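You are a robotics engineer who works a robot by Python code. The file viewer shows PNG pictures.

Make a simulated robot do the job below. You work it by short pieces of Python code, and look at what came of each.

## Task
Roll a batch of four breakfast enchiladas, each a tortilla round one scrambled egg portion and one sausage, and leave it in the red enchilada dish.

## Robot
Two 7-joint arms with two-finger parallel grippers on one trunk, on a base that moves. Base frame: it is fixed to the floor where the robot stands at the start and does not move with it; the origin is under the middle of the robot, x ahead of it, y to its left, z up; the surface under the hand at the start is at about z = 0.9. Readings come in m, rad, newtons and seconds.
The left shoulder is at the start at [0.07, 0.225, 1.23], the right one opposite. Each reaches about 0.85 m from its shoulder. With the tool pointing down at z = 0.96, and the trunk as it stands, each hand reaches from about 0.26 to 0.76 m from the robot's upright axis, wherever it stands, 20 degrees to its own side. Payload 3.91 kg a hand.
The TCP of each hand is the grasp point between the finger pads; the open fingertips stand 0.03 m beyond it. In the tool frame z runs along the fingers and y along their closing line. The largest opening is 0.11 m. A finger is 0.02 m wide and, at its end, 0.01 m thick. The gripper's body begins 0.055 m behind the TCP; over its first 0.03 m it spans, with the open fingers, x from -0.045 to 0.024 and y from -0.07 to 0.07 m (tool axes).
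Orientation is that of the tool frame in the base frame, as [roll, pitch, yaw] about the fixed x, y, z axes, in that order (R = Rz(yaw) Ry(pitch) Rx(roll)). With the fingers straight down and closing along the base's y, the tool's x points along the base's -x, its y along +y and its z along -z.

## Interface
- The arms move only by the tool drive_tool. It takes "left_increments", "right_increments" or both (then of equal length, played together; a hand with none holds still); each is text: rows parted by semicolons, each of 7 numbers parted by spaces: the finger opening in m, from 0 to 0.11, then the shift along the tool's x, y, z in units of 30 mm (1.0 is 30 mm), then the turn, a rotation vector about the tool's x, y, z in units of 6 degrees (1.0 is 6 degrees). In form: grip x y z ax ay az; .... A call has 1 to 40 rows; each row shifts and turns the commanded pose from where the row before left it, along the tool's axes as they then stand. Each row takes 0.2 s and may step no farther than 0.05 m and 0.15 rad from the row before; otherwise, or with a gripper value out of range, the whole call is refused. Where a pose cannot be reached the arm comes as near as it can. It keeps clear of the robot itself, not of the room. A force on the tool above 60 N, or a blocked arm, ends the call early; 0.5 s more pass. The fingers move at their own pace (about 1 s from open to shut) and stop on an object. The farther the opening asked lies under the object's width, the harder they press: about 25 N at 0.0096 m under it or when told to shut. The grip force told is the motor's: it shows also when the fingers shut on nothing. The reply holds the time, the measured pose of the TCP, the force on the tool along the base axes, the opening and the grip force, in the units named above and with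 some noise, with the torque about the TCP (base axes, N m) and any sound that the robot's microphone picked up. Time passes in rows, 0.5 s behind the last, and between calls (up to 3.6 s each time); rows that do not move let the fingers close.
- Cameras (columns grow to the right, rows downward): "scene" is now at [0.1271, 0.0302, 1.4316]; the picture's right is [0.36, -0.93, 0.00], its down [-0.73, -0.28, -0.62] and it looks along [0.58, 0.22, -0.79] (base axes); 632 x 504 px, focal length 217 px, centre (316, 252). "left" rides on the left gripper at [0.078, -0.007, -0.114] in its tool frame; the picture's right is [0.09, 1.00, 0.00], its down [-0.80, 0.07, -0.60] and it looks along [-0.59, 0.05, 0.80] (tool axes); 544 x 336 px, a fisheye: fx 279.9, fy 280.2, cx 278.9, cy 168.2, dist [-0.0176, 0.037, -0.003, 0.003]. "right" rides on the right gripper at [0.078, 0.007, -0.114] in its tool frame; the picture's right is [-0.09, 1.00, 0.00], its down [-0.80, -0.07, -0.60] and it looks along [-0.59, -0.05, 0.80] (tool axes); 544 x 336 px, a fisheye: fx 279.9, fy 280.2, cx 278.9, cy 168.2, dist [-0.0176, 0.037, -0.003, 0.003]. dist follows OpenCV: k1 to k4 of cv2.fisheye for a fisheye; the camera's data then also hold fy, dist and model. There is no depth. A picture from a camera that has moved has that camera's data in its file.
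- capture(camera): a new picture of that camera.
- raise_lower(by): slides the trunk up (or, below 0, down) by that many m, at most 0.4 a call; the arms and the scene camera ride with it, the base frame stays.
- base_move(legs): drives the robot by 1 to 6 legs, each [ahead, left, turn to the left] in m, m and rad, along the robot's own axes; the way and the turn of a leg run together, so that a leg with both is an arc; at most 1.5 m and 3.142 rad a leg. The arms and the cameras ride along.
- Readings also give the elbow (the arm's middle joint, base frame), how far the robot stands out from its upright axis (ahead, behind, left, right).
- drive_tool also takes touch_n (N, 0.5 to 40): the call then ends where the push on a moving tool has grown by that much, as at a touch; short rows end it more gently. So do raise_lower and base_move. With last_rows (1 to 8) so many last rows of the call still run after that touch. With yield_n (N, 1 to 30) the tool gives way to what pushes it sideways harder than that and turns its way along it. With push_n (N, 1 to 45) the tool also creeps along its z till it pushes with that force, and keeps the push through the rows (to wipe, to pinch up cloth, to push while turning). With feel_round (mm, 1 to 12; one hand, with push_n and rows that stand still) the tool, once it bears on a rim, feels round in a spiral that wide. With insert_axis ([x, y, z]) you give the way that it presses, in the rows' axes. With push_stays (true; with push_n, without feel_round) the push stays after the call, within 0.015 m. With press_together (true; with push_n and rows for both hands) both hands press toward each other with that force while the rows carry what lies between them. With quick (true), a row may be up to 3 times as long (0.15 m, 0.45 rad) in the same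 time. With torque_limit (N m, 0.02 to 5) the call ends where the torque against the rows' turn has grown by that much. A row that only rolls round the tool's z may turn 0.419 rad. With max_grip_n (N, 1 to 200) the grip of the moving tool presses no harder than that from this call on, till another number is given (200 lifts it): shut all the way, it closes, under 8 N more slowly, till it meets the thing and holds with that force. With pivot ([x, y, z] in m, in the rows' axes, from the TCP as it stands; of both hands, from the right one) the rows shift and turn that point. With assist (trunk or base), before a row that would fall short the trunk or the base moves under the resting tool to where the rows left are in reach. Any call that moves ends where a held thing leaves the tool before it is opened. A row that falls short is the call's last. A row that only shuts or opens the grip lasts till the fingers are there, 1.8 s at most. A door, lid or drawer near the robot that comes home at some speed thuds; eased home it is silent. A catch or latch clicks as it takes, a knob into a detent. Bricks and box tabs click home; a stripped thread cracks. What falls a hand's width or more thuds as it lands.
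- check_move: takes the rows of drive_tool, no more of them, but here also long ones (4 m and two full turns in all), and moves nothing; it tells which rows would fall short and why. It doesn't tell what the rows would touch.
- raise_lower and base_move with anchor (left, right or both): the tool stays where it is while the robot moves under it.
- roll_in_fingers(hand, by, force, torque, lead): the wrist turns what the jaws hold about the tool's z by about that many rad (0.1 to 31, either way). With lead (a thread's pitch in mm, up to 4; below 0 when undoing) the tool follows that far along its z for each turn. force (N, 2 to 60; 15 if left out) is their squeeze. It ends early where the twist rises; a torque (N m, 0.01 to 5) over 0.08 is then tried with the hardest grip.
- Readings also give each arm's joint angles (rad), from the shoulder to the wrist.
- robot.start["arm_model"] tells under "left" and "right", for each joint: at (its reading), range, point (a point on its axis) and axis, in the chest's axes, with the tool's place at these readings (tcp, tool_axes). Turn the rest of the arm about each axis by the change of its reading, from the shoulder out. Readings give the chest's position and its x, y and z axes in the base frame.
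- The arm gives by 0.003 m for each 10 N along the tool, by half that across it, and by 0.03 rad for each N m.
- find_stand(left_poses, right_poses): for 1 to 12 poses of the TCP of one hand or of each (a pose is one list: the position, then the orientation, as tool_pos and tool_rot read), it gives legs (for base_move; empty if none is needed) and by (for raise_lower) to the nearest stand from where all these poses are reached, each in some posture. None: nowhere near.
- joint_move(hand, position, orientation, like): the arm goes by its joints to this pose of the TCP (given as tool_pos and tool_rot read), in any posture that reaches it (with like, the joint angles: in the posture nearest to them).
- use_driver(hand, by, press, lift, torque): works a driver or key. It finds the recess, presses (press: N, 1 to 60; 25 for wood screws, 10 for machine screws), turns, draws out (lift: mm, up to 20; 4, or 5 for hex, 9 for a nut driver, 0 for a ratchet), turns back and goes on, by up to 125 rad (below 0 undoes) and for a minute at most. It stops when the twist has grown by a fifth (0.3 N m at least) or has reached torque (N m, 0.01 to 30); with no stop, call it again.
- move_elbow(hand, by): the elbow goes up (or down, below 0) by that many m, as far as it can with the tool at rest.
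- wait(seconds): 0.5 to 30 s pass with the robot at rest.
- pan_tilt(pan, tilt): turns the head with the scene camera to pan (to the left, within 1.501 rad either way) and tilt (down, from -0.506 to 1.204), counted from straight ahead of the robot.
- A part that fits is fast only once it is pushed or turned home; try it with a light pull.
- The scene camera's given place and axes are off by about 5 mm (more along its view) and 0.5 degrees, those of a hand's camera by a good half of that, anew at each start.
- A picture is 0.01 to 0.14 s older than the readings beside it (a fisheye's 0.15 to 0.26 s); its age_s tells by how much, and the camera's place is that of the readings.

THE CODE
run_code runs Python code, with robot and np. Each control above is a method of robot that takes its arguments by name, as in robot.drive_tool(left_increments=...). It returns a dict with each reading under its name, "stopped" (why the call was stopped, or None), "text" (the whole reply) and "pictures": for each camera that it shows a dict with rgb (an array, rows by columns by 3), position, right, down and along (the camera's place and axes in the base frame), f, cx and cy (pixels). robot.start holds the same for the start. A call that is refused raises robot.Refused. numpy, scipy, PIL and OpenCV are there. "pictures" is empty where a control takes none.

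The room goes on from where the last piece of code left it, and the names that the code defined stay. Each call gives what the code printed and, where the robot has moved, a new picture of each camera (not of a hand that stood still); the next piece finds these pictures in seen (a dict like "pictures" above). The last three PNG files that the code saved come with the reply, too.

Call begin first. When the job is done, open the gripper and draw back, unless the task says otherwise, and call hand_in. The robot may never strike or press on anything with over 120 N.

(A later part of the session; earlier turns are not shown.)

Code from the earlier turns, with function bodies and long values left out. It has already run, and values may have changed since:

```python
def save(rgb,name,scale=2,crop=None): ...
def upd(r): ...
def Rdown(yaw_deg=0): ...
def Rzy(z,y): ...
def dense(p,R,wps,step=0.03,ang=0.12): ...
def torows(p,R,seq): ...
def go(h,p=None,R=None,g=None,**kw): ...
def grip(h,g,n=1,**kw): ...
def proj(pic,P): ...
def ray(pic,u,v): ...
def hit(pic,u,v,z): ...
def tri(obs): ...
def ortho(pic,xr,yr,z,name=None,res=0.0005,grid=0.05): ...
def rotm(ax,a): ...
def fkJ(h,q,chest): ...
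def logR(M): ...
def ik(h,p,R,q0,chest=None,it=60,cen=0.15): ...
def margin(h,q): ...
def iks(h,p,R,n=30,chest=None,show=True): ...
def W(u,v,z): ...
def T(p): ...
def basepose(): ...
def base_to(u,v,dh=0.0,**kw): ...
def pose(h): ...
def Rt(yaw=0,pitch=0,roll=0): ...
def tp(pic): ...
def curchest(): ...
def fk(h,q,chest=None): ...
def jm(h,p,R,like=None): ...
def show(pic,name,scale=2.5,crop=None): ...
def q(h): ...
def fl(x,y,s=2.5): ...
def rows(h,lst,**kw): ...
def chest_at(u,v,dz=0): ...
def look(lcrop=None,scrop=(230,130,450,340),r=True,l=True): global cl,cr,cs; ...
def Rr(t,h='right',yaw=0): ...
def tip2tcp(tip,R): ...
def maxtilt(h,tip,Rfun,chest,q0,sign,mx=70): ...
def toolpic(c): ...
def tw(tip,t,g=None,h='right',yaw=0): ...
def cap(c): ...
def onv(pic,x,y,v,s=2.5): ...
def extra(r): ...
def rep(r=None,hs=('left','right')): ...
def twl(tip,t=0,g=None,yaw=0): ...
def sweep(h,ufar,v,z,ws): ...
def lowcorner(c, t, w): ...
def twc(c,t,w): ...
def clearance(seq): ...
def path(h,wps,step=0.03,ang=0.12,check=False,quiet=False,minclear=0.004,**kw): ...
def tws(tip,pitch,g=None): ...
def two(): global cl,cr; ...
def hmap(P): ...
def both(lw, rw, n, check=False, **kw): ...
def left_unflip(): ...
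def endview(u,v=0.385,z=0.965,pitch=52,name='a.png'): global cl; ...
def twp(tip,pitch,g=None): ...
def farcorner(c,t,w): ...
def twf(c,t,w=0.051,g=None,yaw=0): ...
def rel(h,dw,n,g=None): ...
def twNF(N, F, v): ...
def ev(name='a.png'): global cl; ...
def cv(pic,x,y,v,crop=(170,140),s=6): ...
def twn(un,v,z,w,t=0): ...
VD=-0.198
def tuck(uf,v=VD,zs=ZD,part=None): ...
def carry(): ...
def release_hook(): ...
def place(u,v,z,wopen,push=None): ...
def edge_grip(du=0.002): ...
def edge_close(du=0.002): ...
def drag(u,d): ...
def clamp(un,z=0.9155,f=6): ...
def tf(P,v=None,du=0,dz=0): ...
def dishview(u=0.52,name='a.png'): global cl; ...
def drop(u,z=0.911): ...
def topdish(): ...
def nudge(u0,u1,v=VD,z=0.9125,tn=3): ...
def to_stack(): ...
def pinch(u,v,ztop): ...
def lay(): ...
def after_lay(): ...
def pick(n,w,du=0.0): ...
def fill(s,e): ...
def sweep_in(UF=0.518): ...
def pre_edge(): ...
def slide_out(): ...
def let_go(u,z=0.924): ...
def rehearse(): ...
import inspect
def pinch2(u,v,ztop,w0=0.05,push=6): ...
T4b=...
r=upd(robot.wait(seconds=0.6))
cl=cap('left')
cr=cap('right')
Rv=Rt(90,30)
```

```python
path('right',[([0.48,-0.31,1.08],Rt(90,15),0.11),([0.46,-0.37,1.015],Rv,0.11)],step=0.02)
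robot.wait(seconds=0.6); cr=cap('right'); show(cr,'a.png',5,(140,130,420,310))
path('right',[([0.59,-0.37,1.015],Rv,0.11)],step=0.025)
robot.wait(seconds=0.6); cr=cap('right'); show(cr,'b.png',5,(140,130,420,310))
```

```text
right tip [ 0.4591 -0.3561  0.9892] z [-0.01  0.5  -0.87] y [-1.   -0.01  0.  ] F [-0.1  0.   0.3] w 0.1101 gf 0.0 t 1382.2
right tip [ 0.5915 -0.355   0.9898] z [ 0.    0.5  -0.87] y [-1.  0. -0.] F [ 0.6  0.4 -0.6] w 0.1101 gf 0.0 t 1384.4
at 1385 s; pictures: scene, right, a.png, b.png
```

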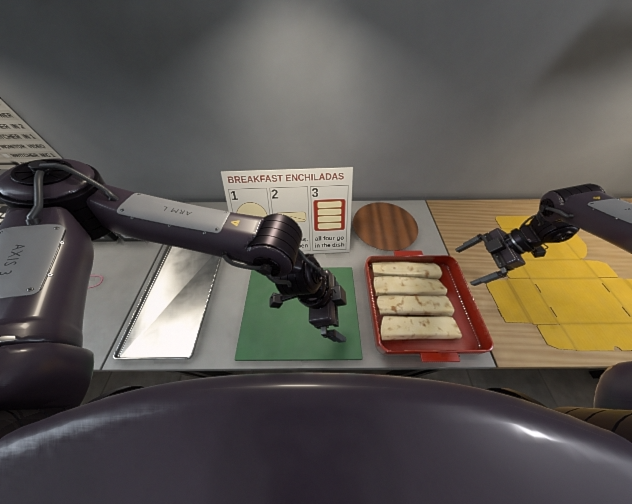

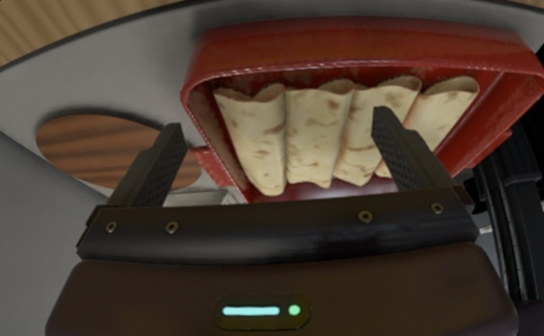

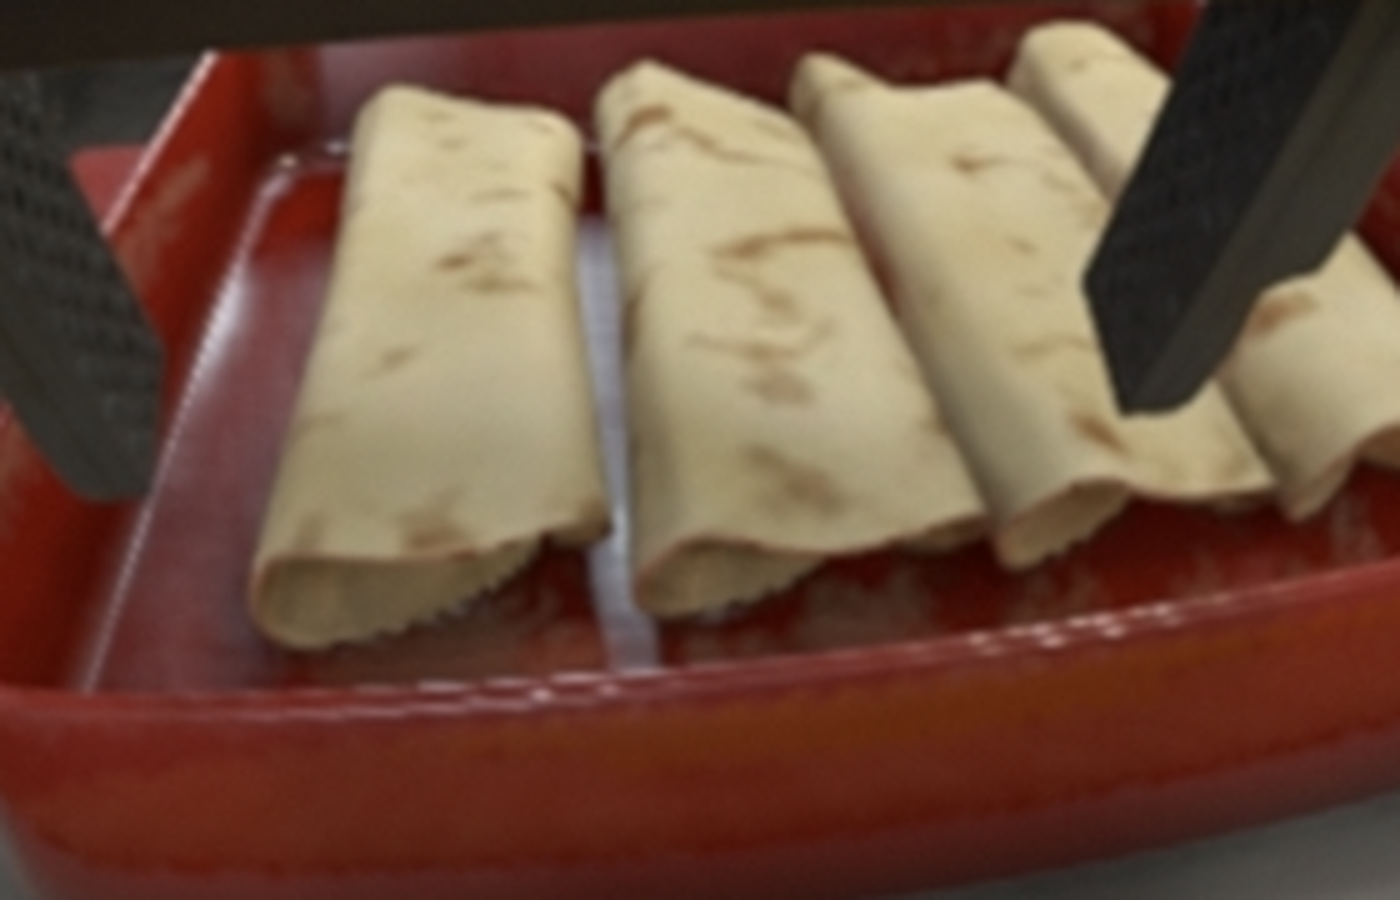

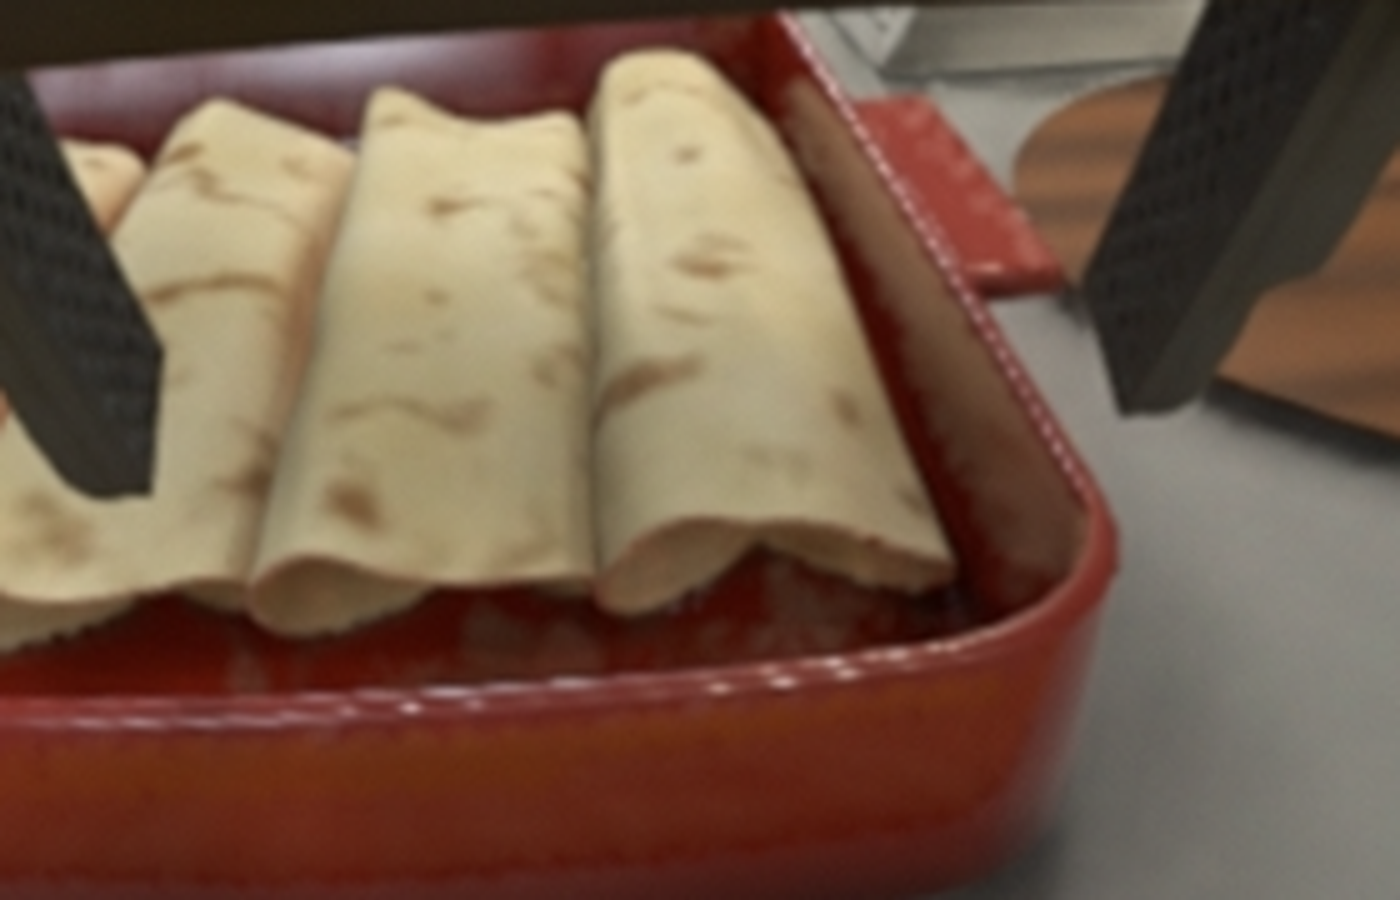

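```python
path('right',[([0.52,-0.31,1.07],Rt(90,15),0.11),tw([0.42,VD,1.02],4,0.0)],step=0.03,max_grip_n=200)
grip('right',0.0,1,max_grip_n=20)
path('right',[tw([0.380,VD,0.975],4,0.0)],step=0.015)
robot.wait(seconds=0.5); cl=cap('left'); show(cl,'a.png',5,(150,110,400,270))
path('right',[tw([0.3775,VD,0.945],4,0.0),tw([0.3765,VD,0.9145],4,0.0)],step=0.005,touch_n=3)
robot.wait(seconds=0.5); cl=cap('left'); show(cl,'b.png',5,(150,110,400,270))
```

```text
right tip [ 0.4194 -0.1996  1.0189] z [-0.07  0.   -1.  ] y [-1.    0.01  0.07] F [ 0.1 -0.3  0.4] w 0.0 gf 19.9 t 1387.6
right tip [ 0.4187 -0.1992  1.0195] z [-0.07  0.   -1.  ] y [-1.    0.01  0.07] F [-0.1  0.3  0.2] w 0.0 gf 20.0 t 1387.8
right tip [ 0.3802 -0.1961  0.9765] z [-0.07  0.   -1.  ] y [-1.   -0.    0.07] F [-0.4 -0.2 -0.4] w 0.0 gf 19.3 t 1389.0
right tip [ 0.3766 -0.198   0.9131] z [-0.08  0.   -1.  ] y [-1.   -0.01  0.08] F [-0.6  0.3  0.7] w 0.0 gf 19.3 t 1392.8
at 1393 s; pictures: scene, right, a.png, b.png
```

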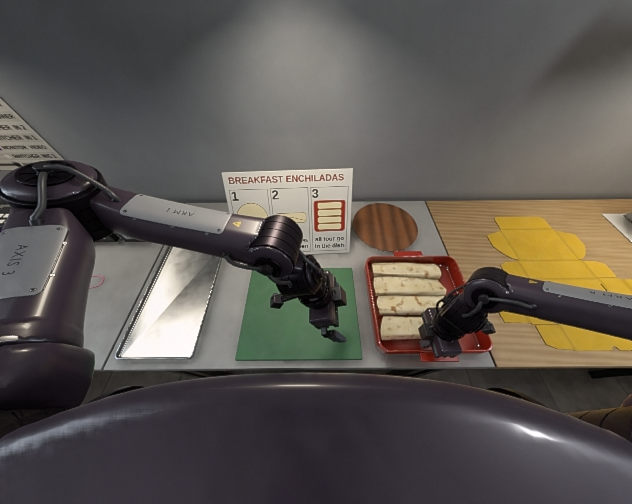

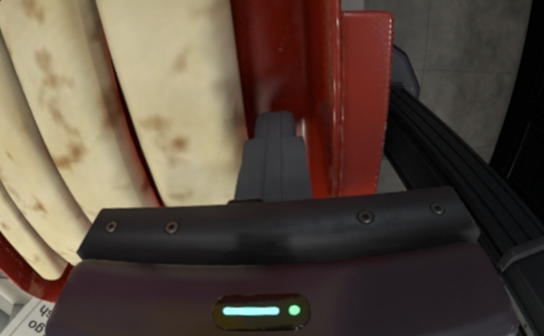

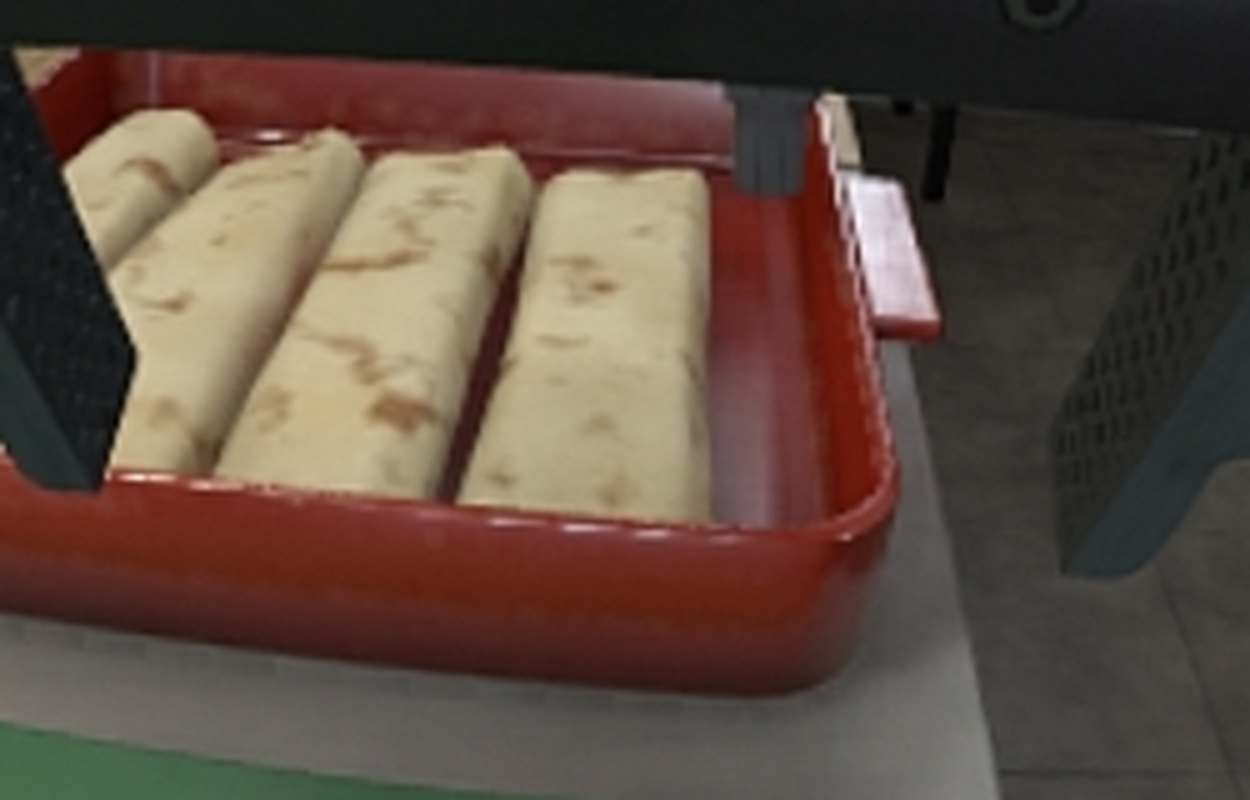

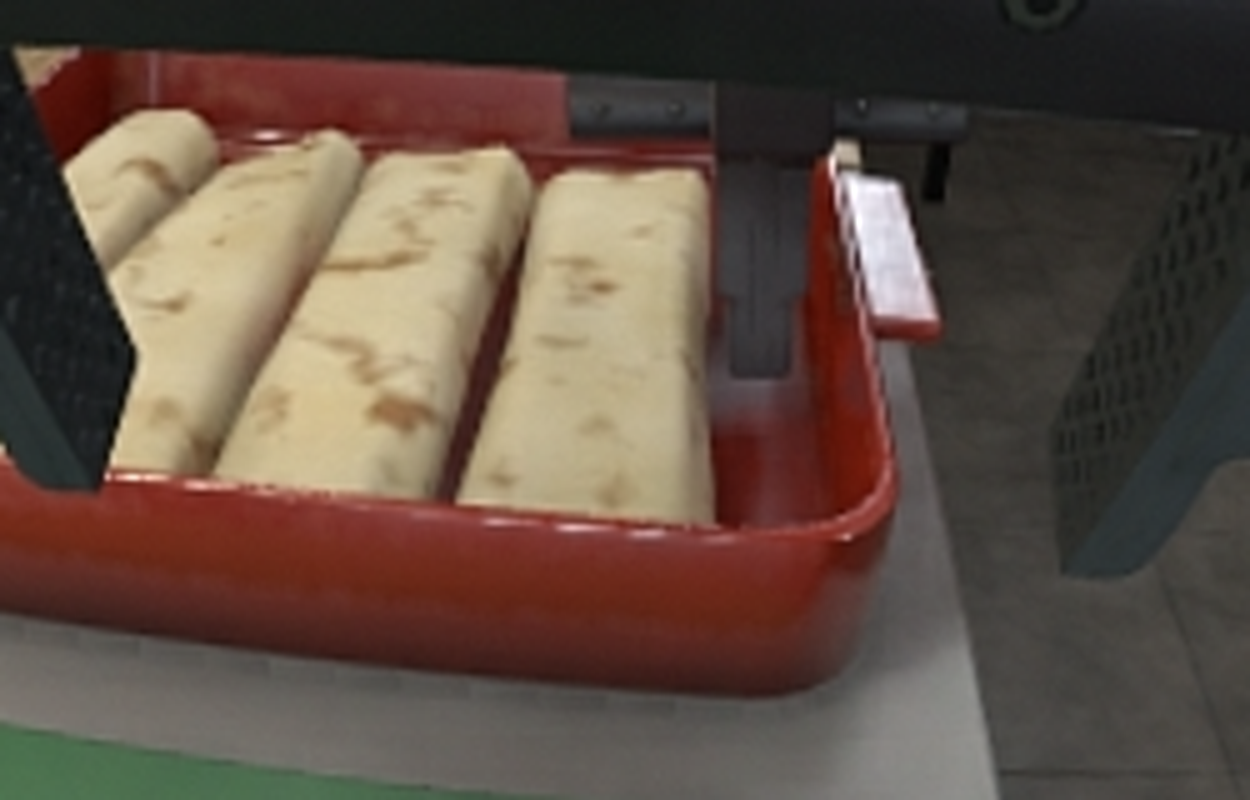

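```python
path('right',[tw([0.384,VD,0.9135],0,0.0),tw([0.402,VD,0.9135],0,0.0)],step=0.003,touch_n=3)
r=upd(robot.wait(seconds=1.0)); rep(r,('right',))
cl=cap('left'); show(cl,'b.png',5,(150,110,400,270))
p,R=pose('right')
path('right',[(p+[-0.008,0,0.002],R,0.0),(p+[-0.012,0,0.07],R,0.0),tw([0.47,VD-0.05,1.08],0,0.11)],step=0.012)
topdish()
```

```text
right tip [ 0.4021 -0.1986  0.9155] z [ 0.01 -0.   -1.  ] y [-1.    0.   -0.01] F [-1.4 -0.3 -0.9] w 0.0 gf 19.9 t 1395.4
right tip [ 0.4019 -0.1986  0.9155] z [ 0.01 -0.   -1.  ] y [-1.    0.   -0.01] F [-1.1 -0.   0.1] w 0.0 gf 19.8 t 1396.4
right tip [ 0.4709 -0.2471  1.0781] z [-0.  0. -1.] y [-1.  0.  0.] F [-0.7  0.1  0. ] w 0.1101 gf 0.1 t 1400.7
at 1401 s; pictures: scene, right, b.png, a.png, c.png
```

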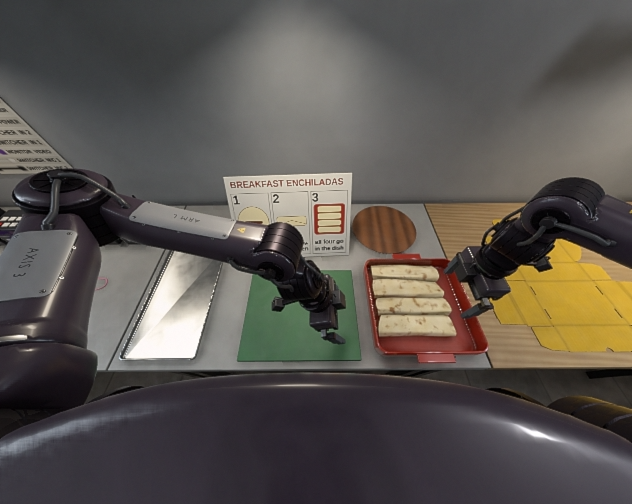

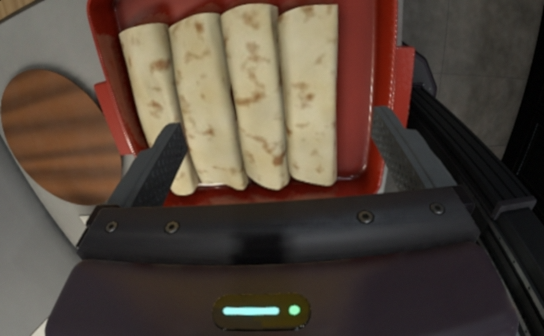

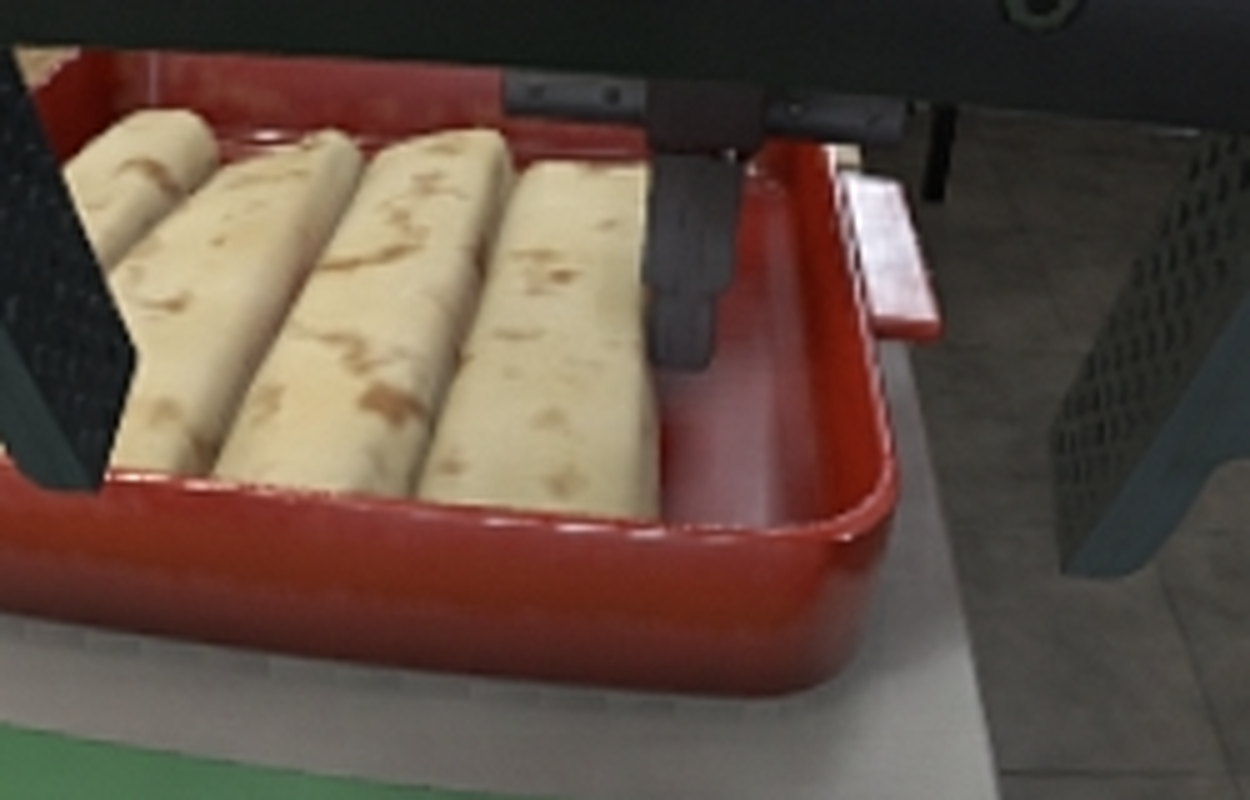

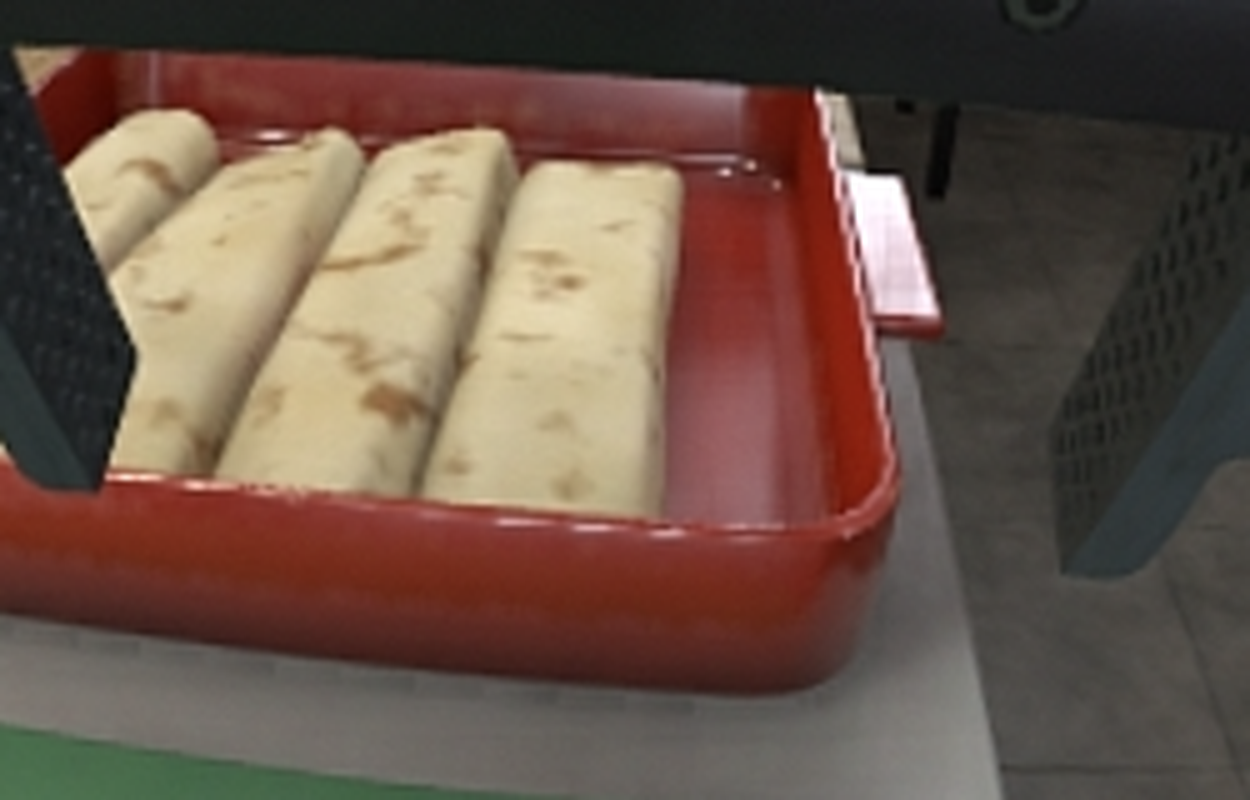

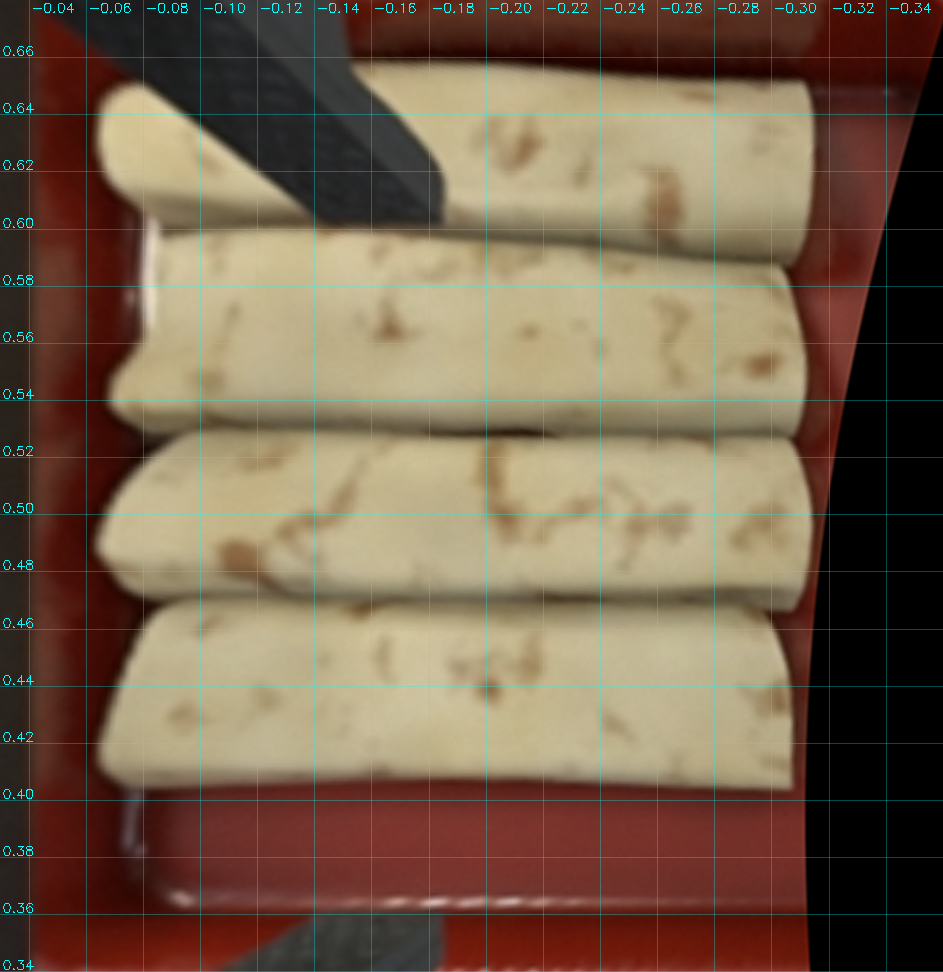

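```python
path('right',[([0.50,-0.31,1.08],Rt(90,15),0.11),([0.50,-0.375,1.02],Rv,0.11)],step=0.02)
robot.wait(seconds=0.6); cr=cap('right'); show(cr,'a.png',4,(100,130,460,310))
path('right',[([0.48,-0.34,1.10],Rt(90,10),0.11),tw([0.42,-0.36,1.14],0,0.11)],step=0.03)
path('left',[([0.40,0.30,1.14],Rt(-90,10),0.11),([0.40,0.50,1.16],Rt(-90,0),0.11)],step=0.04)
base_to(-0.03,0.11)
r=upd(robot.wait(seconds=5)); rep(r)
cs=cap('scene')
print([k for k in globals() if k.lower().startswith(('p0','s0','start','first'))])
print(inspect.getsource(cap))
ortho(cs,(0.28,1.02),(-0.45,0.80),0.905,'b.png',res=0.001,grid=0.05)
```

```text
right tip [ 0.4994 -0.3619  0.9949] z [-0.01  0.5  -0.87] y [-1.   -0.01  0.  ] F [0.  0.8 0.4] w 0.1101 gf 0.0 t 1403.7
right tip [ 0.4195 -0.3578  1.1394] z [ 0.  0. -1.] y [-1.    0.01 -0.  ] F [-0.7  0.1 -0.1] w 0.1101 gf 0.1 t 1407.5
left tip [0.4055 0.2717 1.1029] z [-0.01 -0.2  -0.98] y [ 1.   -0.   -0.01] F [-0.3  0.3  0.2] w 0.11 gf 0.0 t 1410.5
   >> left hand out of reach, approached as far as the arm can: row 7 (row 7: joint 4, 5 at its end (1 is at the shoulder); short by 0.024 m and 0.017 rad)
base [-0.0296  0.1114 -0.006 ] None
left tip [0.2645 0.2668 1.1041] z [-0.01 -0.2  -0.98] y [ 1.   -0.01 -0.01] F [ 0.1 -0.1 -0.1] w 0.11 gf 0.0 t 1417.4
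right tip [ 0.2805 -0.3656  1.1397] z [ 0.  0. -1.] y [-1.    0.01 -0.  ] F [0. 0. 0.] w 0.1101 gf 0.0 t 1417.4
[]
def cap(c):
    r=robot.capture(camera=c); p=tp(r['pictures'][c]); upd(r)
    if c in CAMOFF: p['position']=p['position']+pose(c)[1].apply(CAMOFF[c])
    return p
at 1417 s; pictures: scene, right, left, a.png, b.png
```

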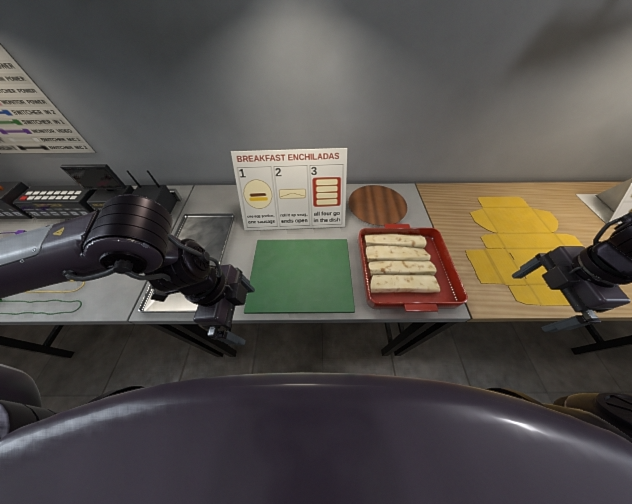

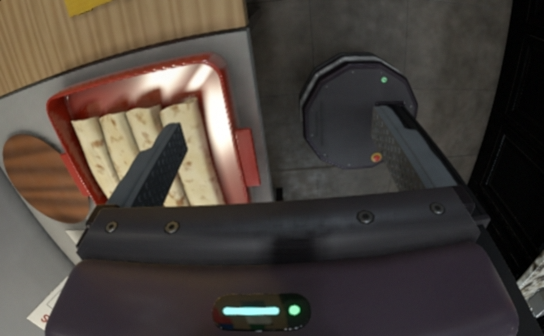

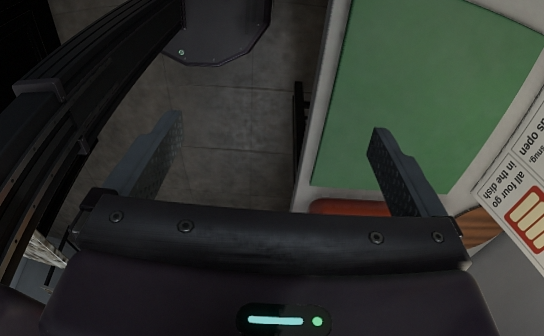

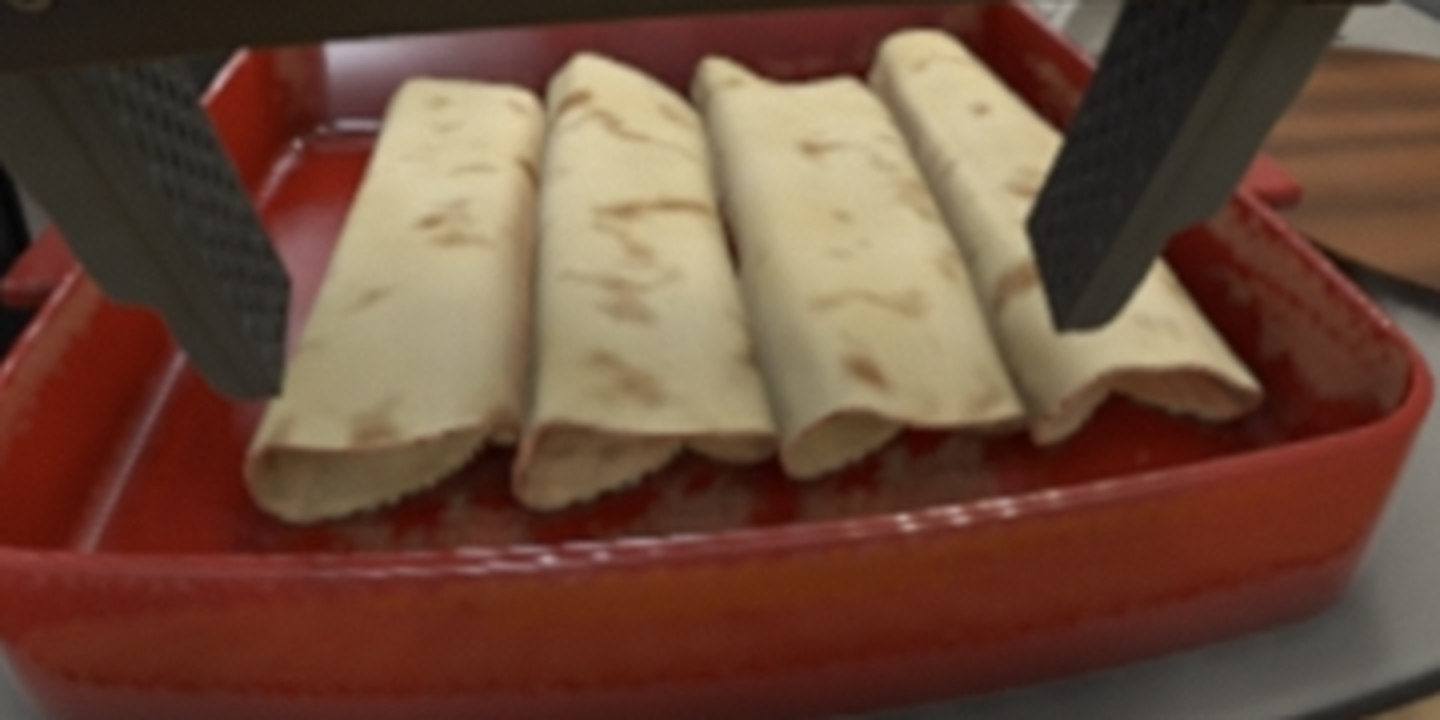

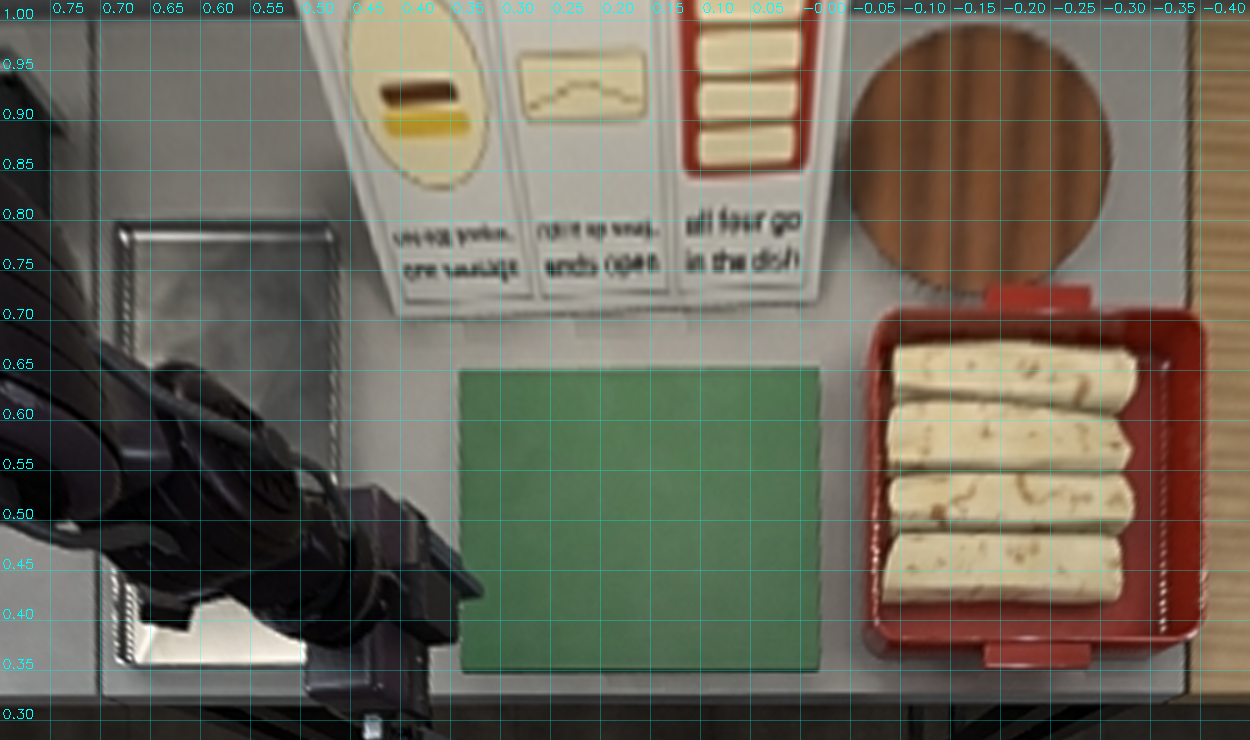

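```python
p0=tp(robot.start['pictures']['scene'])
ortho(p0,(0.28,1.02),(-0.45,0.80),0.905,'a.png',res=0.001,grid=0.05)
show(cs,'c.png',6,(330,200,490,320))
```

```text
at 1417 s; pictures: a.png, c.png
```

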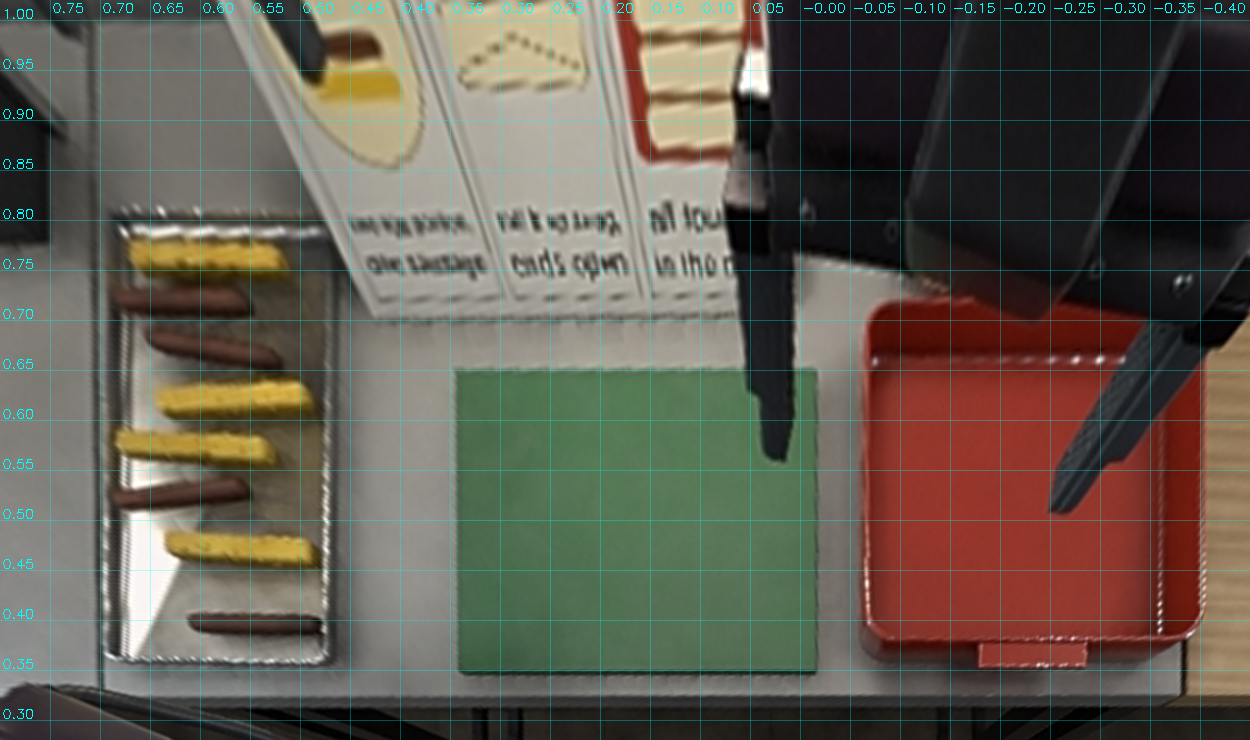

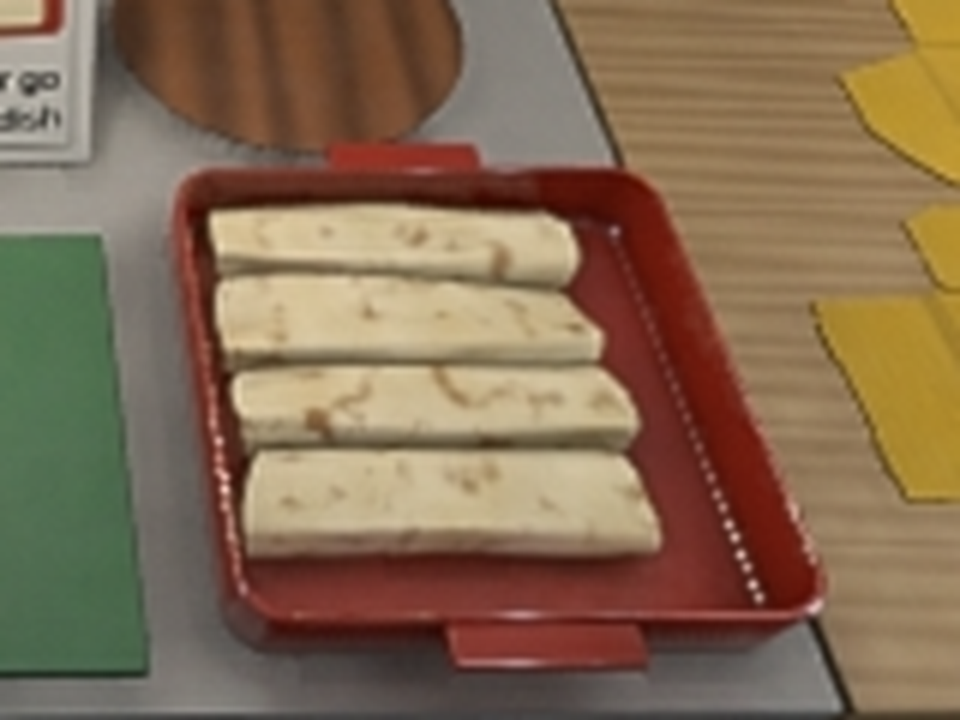

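Request:
hand_in()

```text
Handed in.
```

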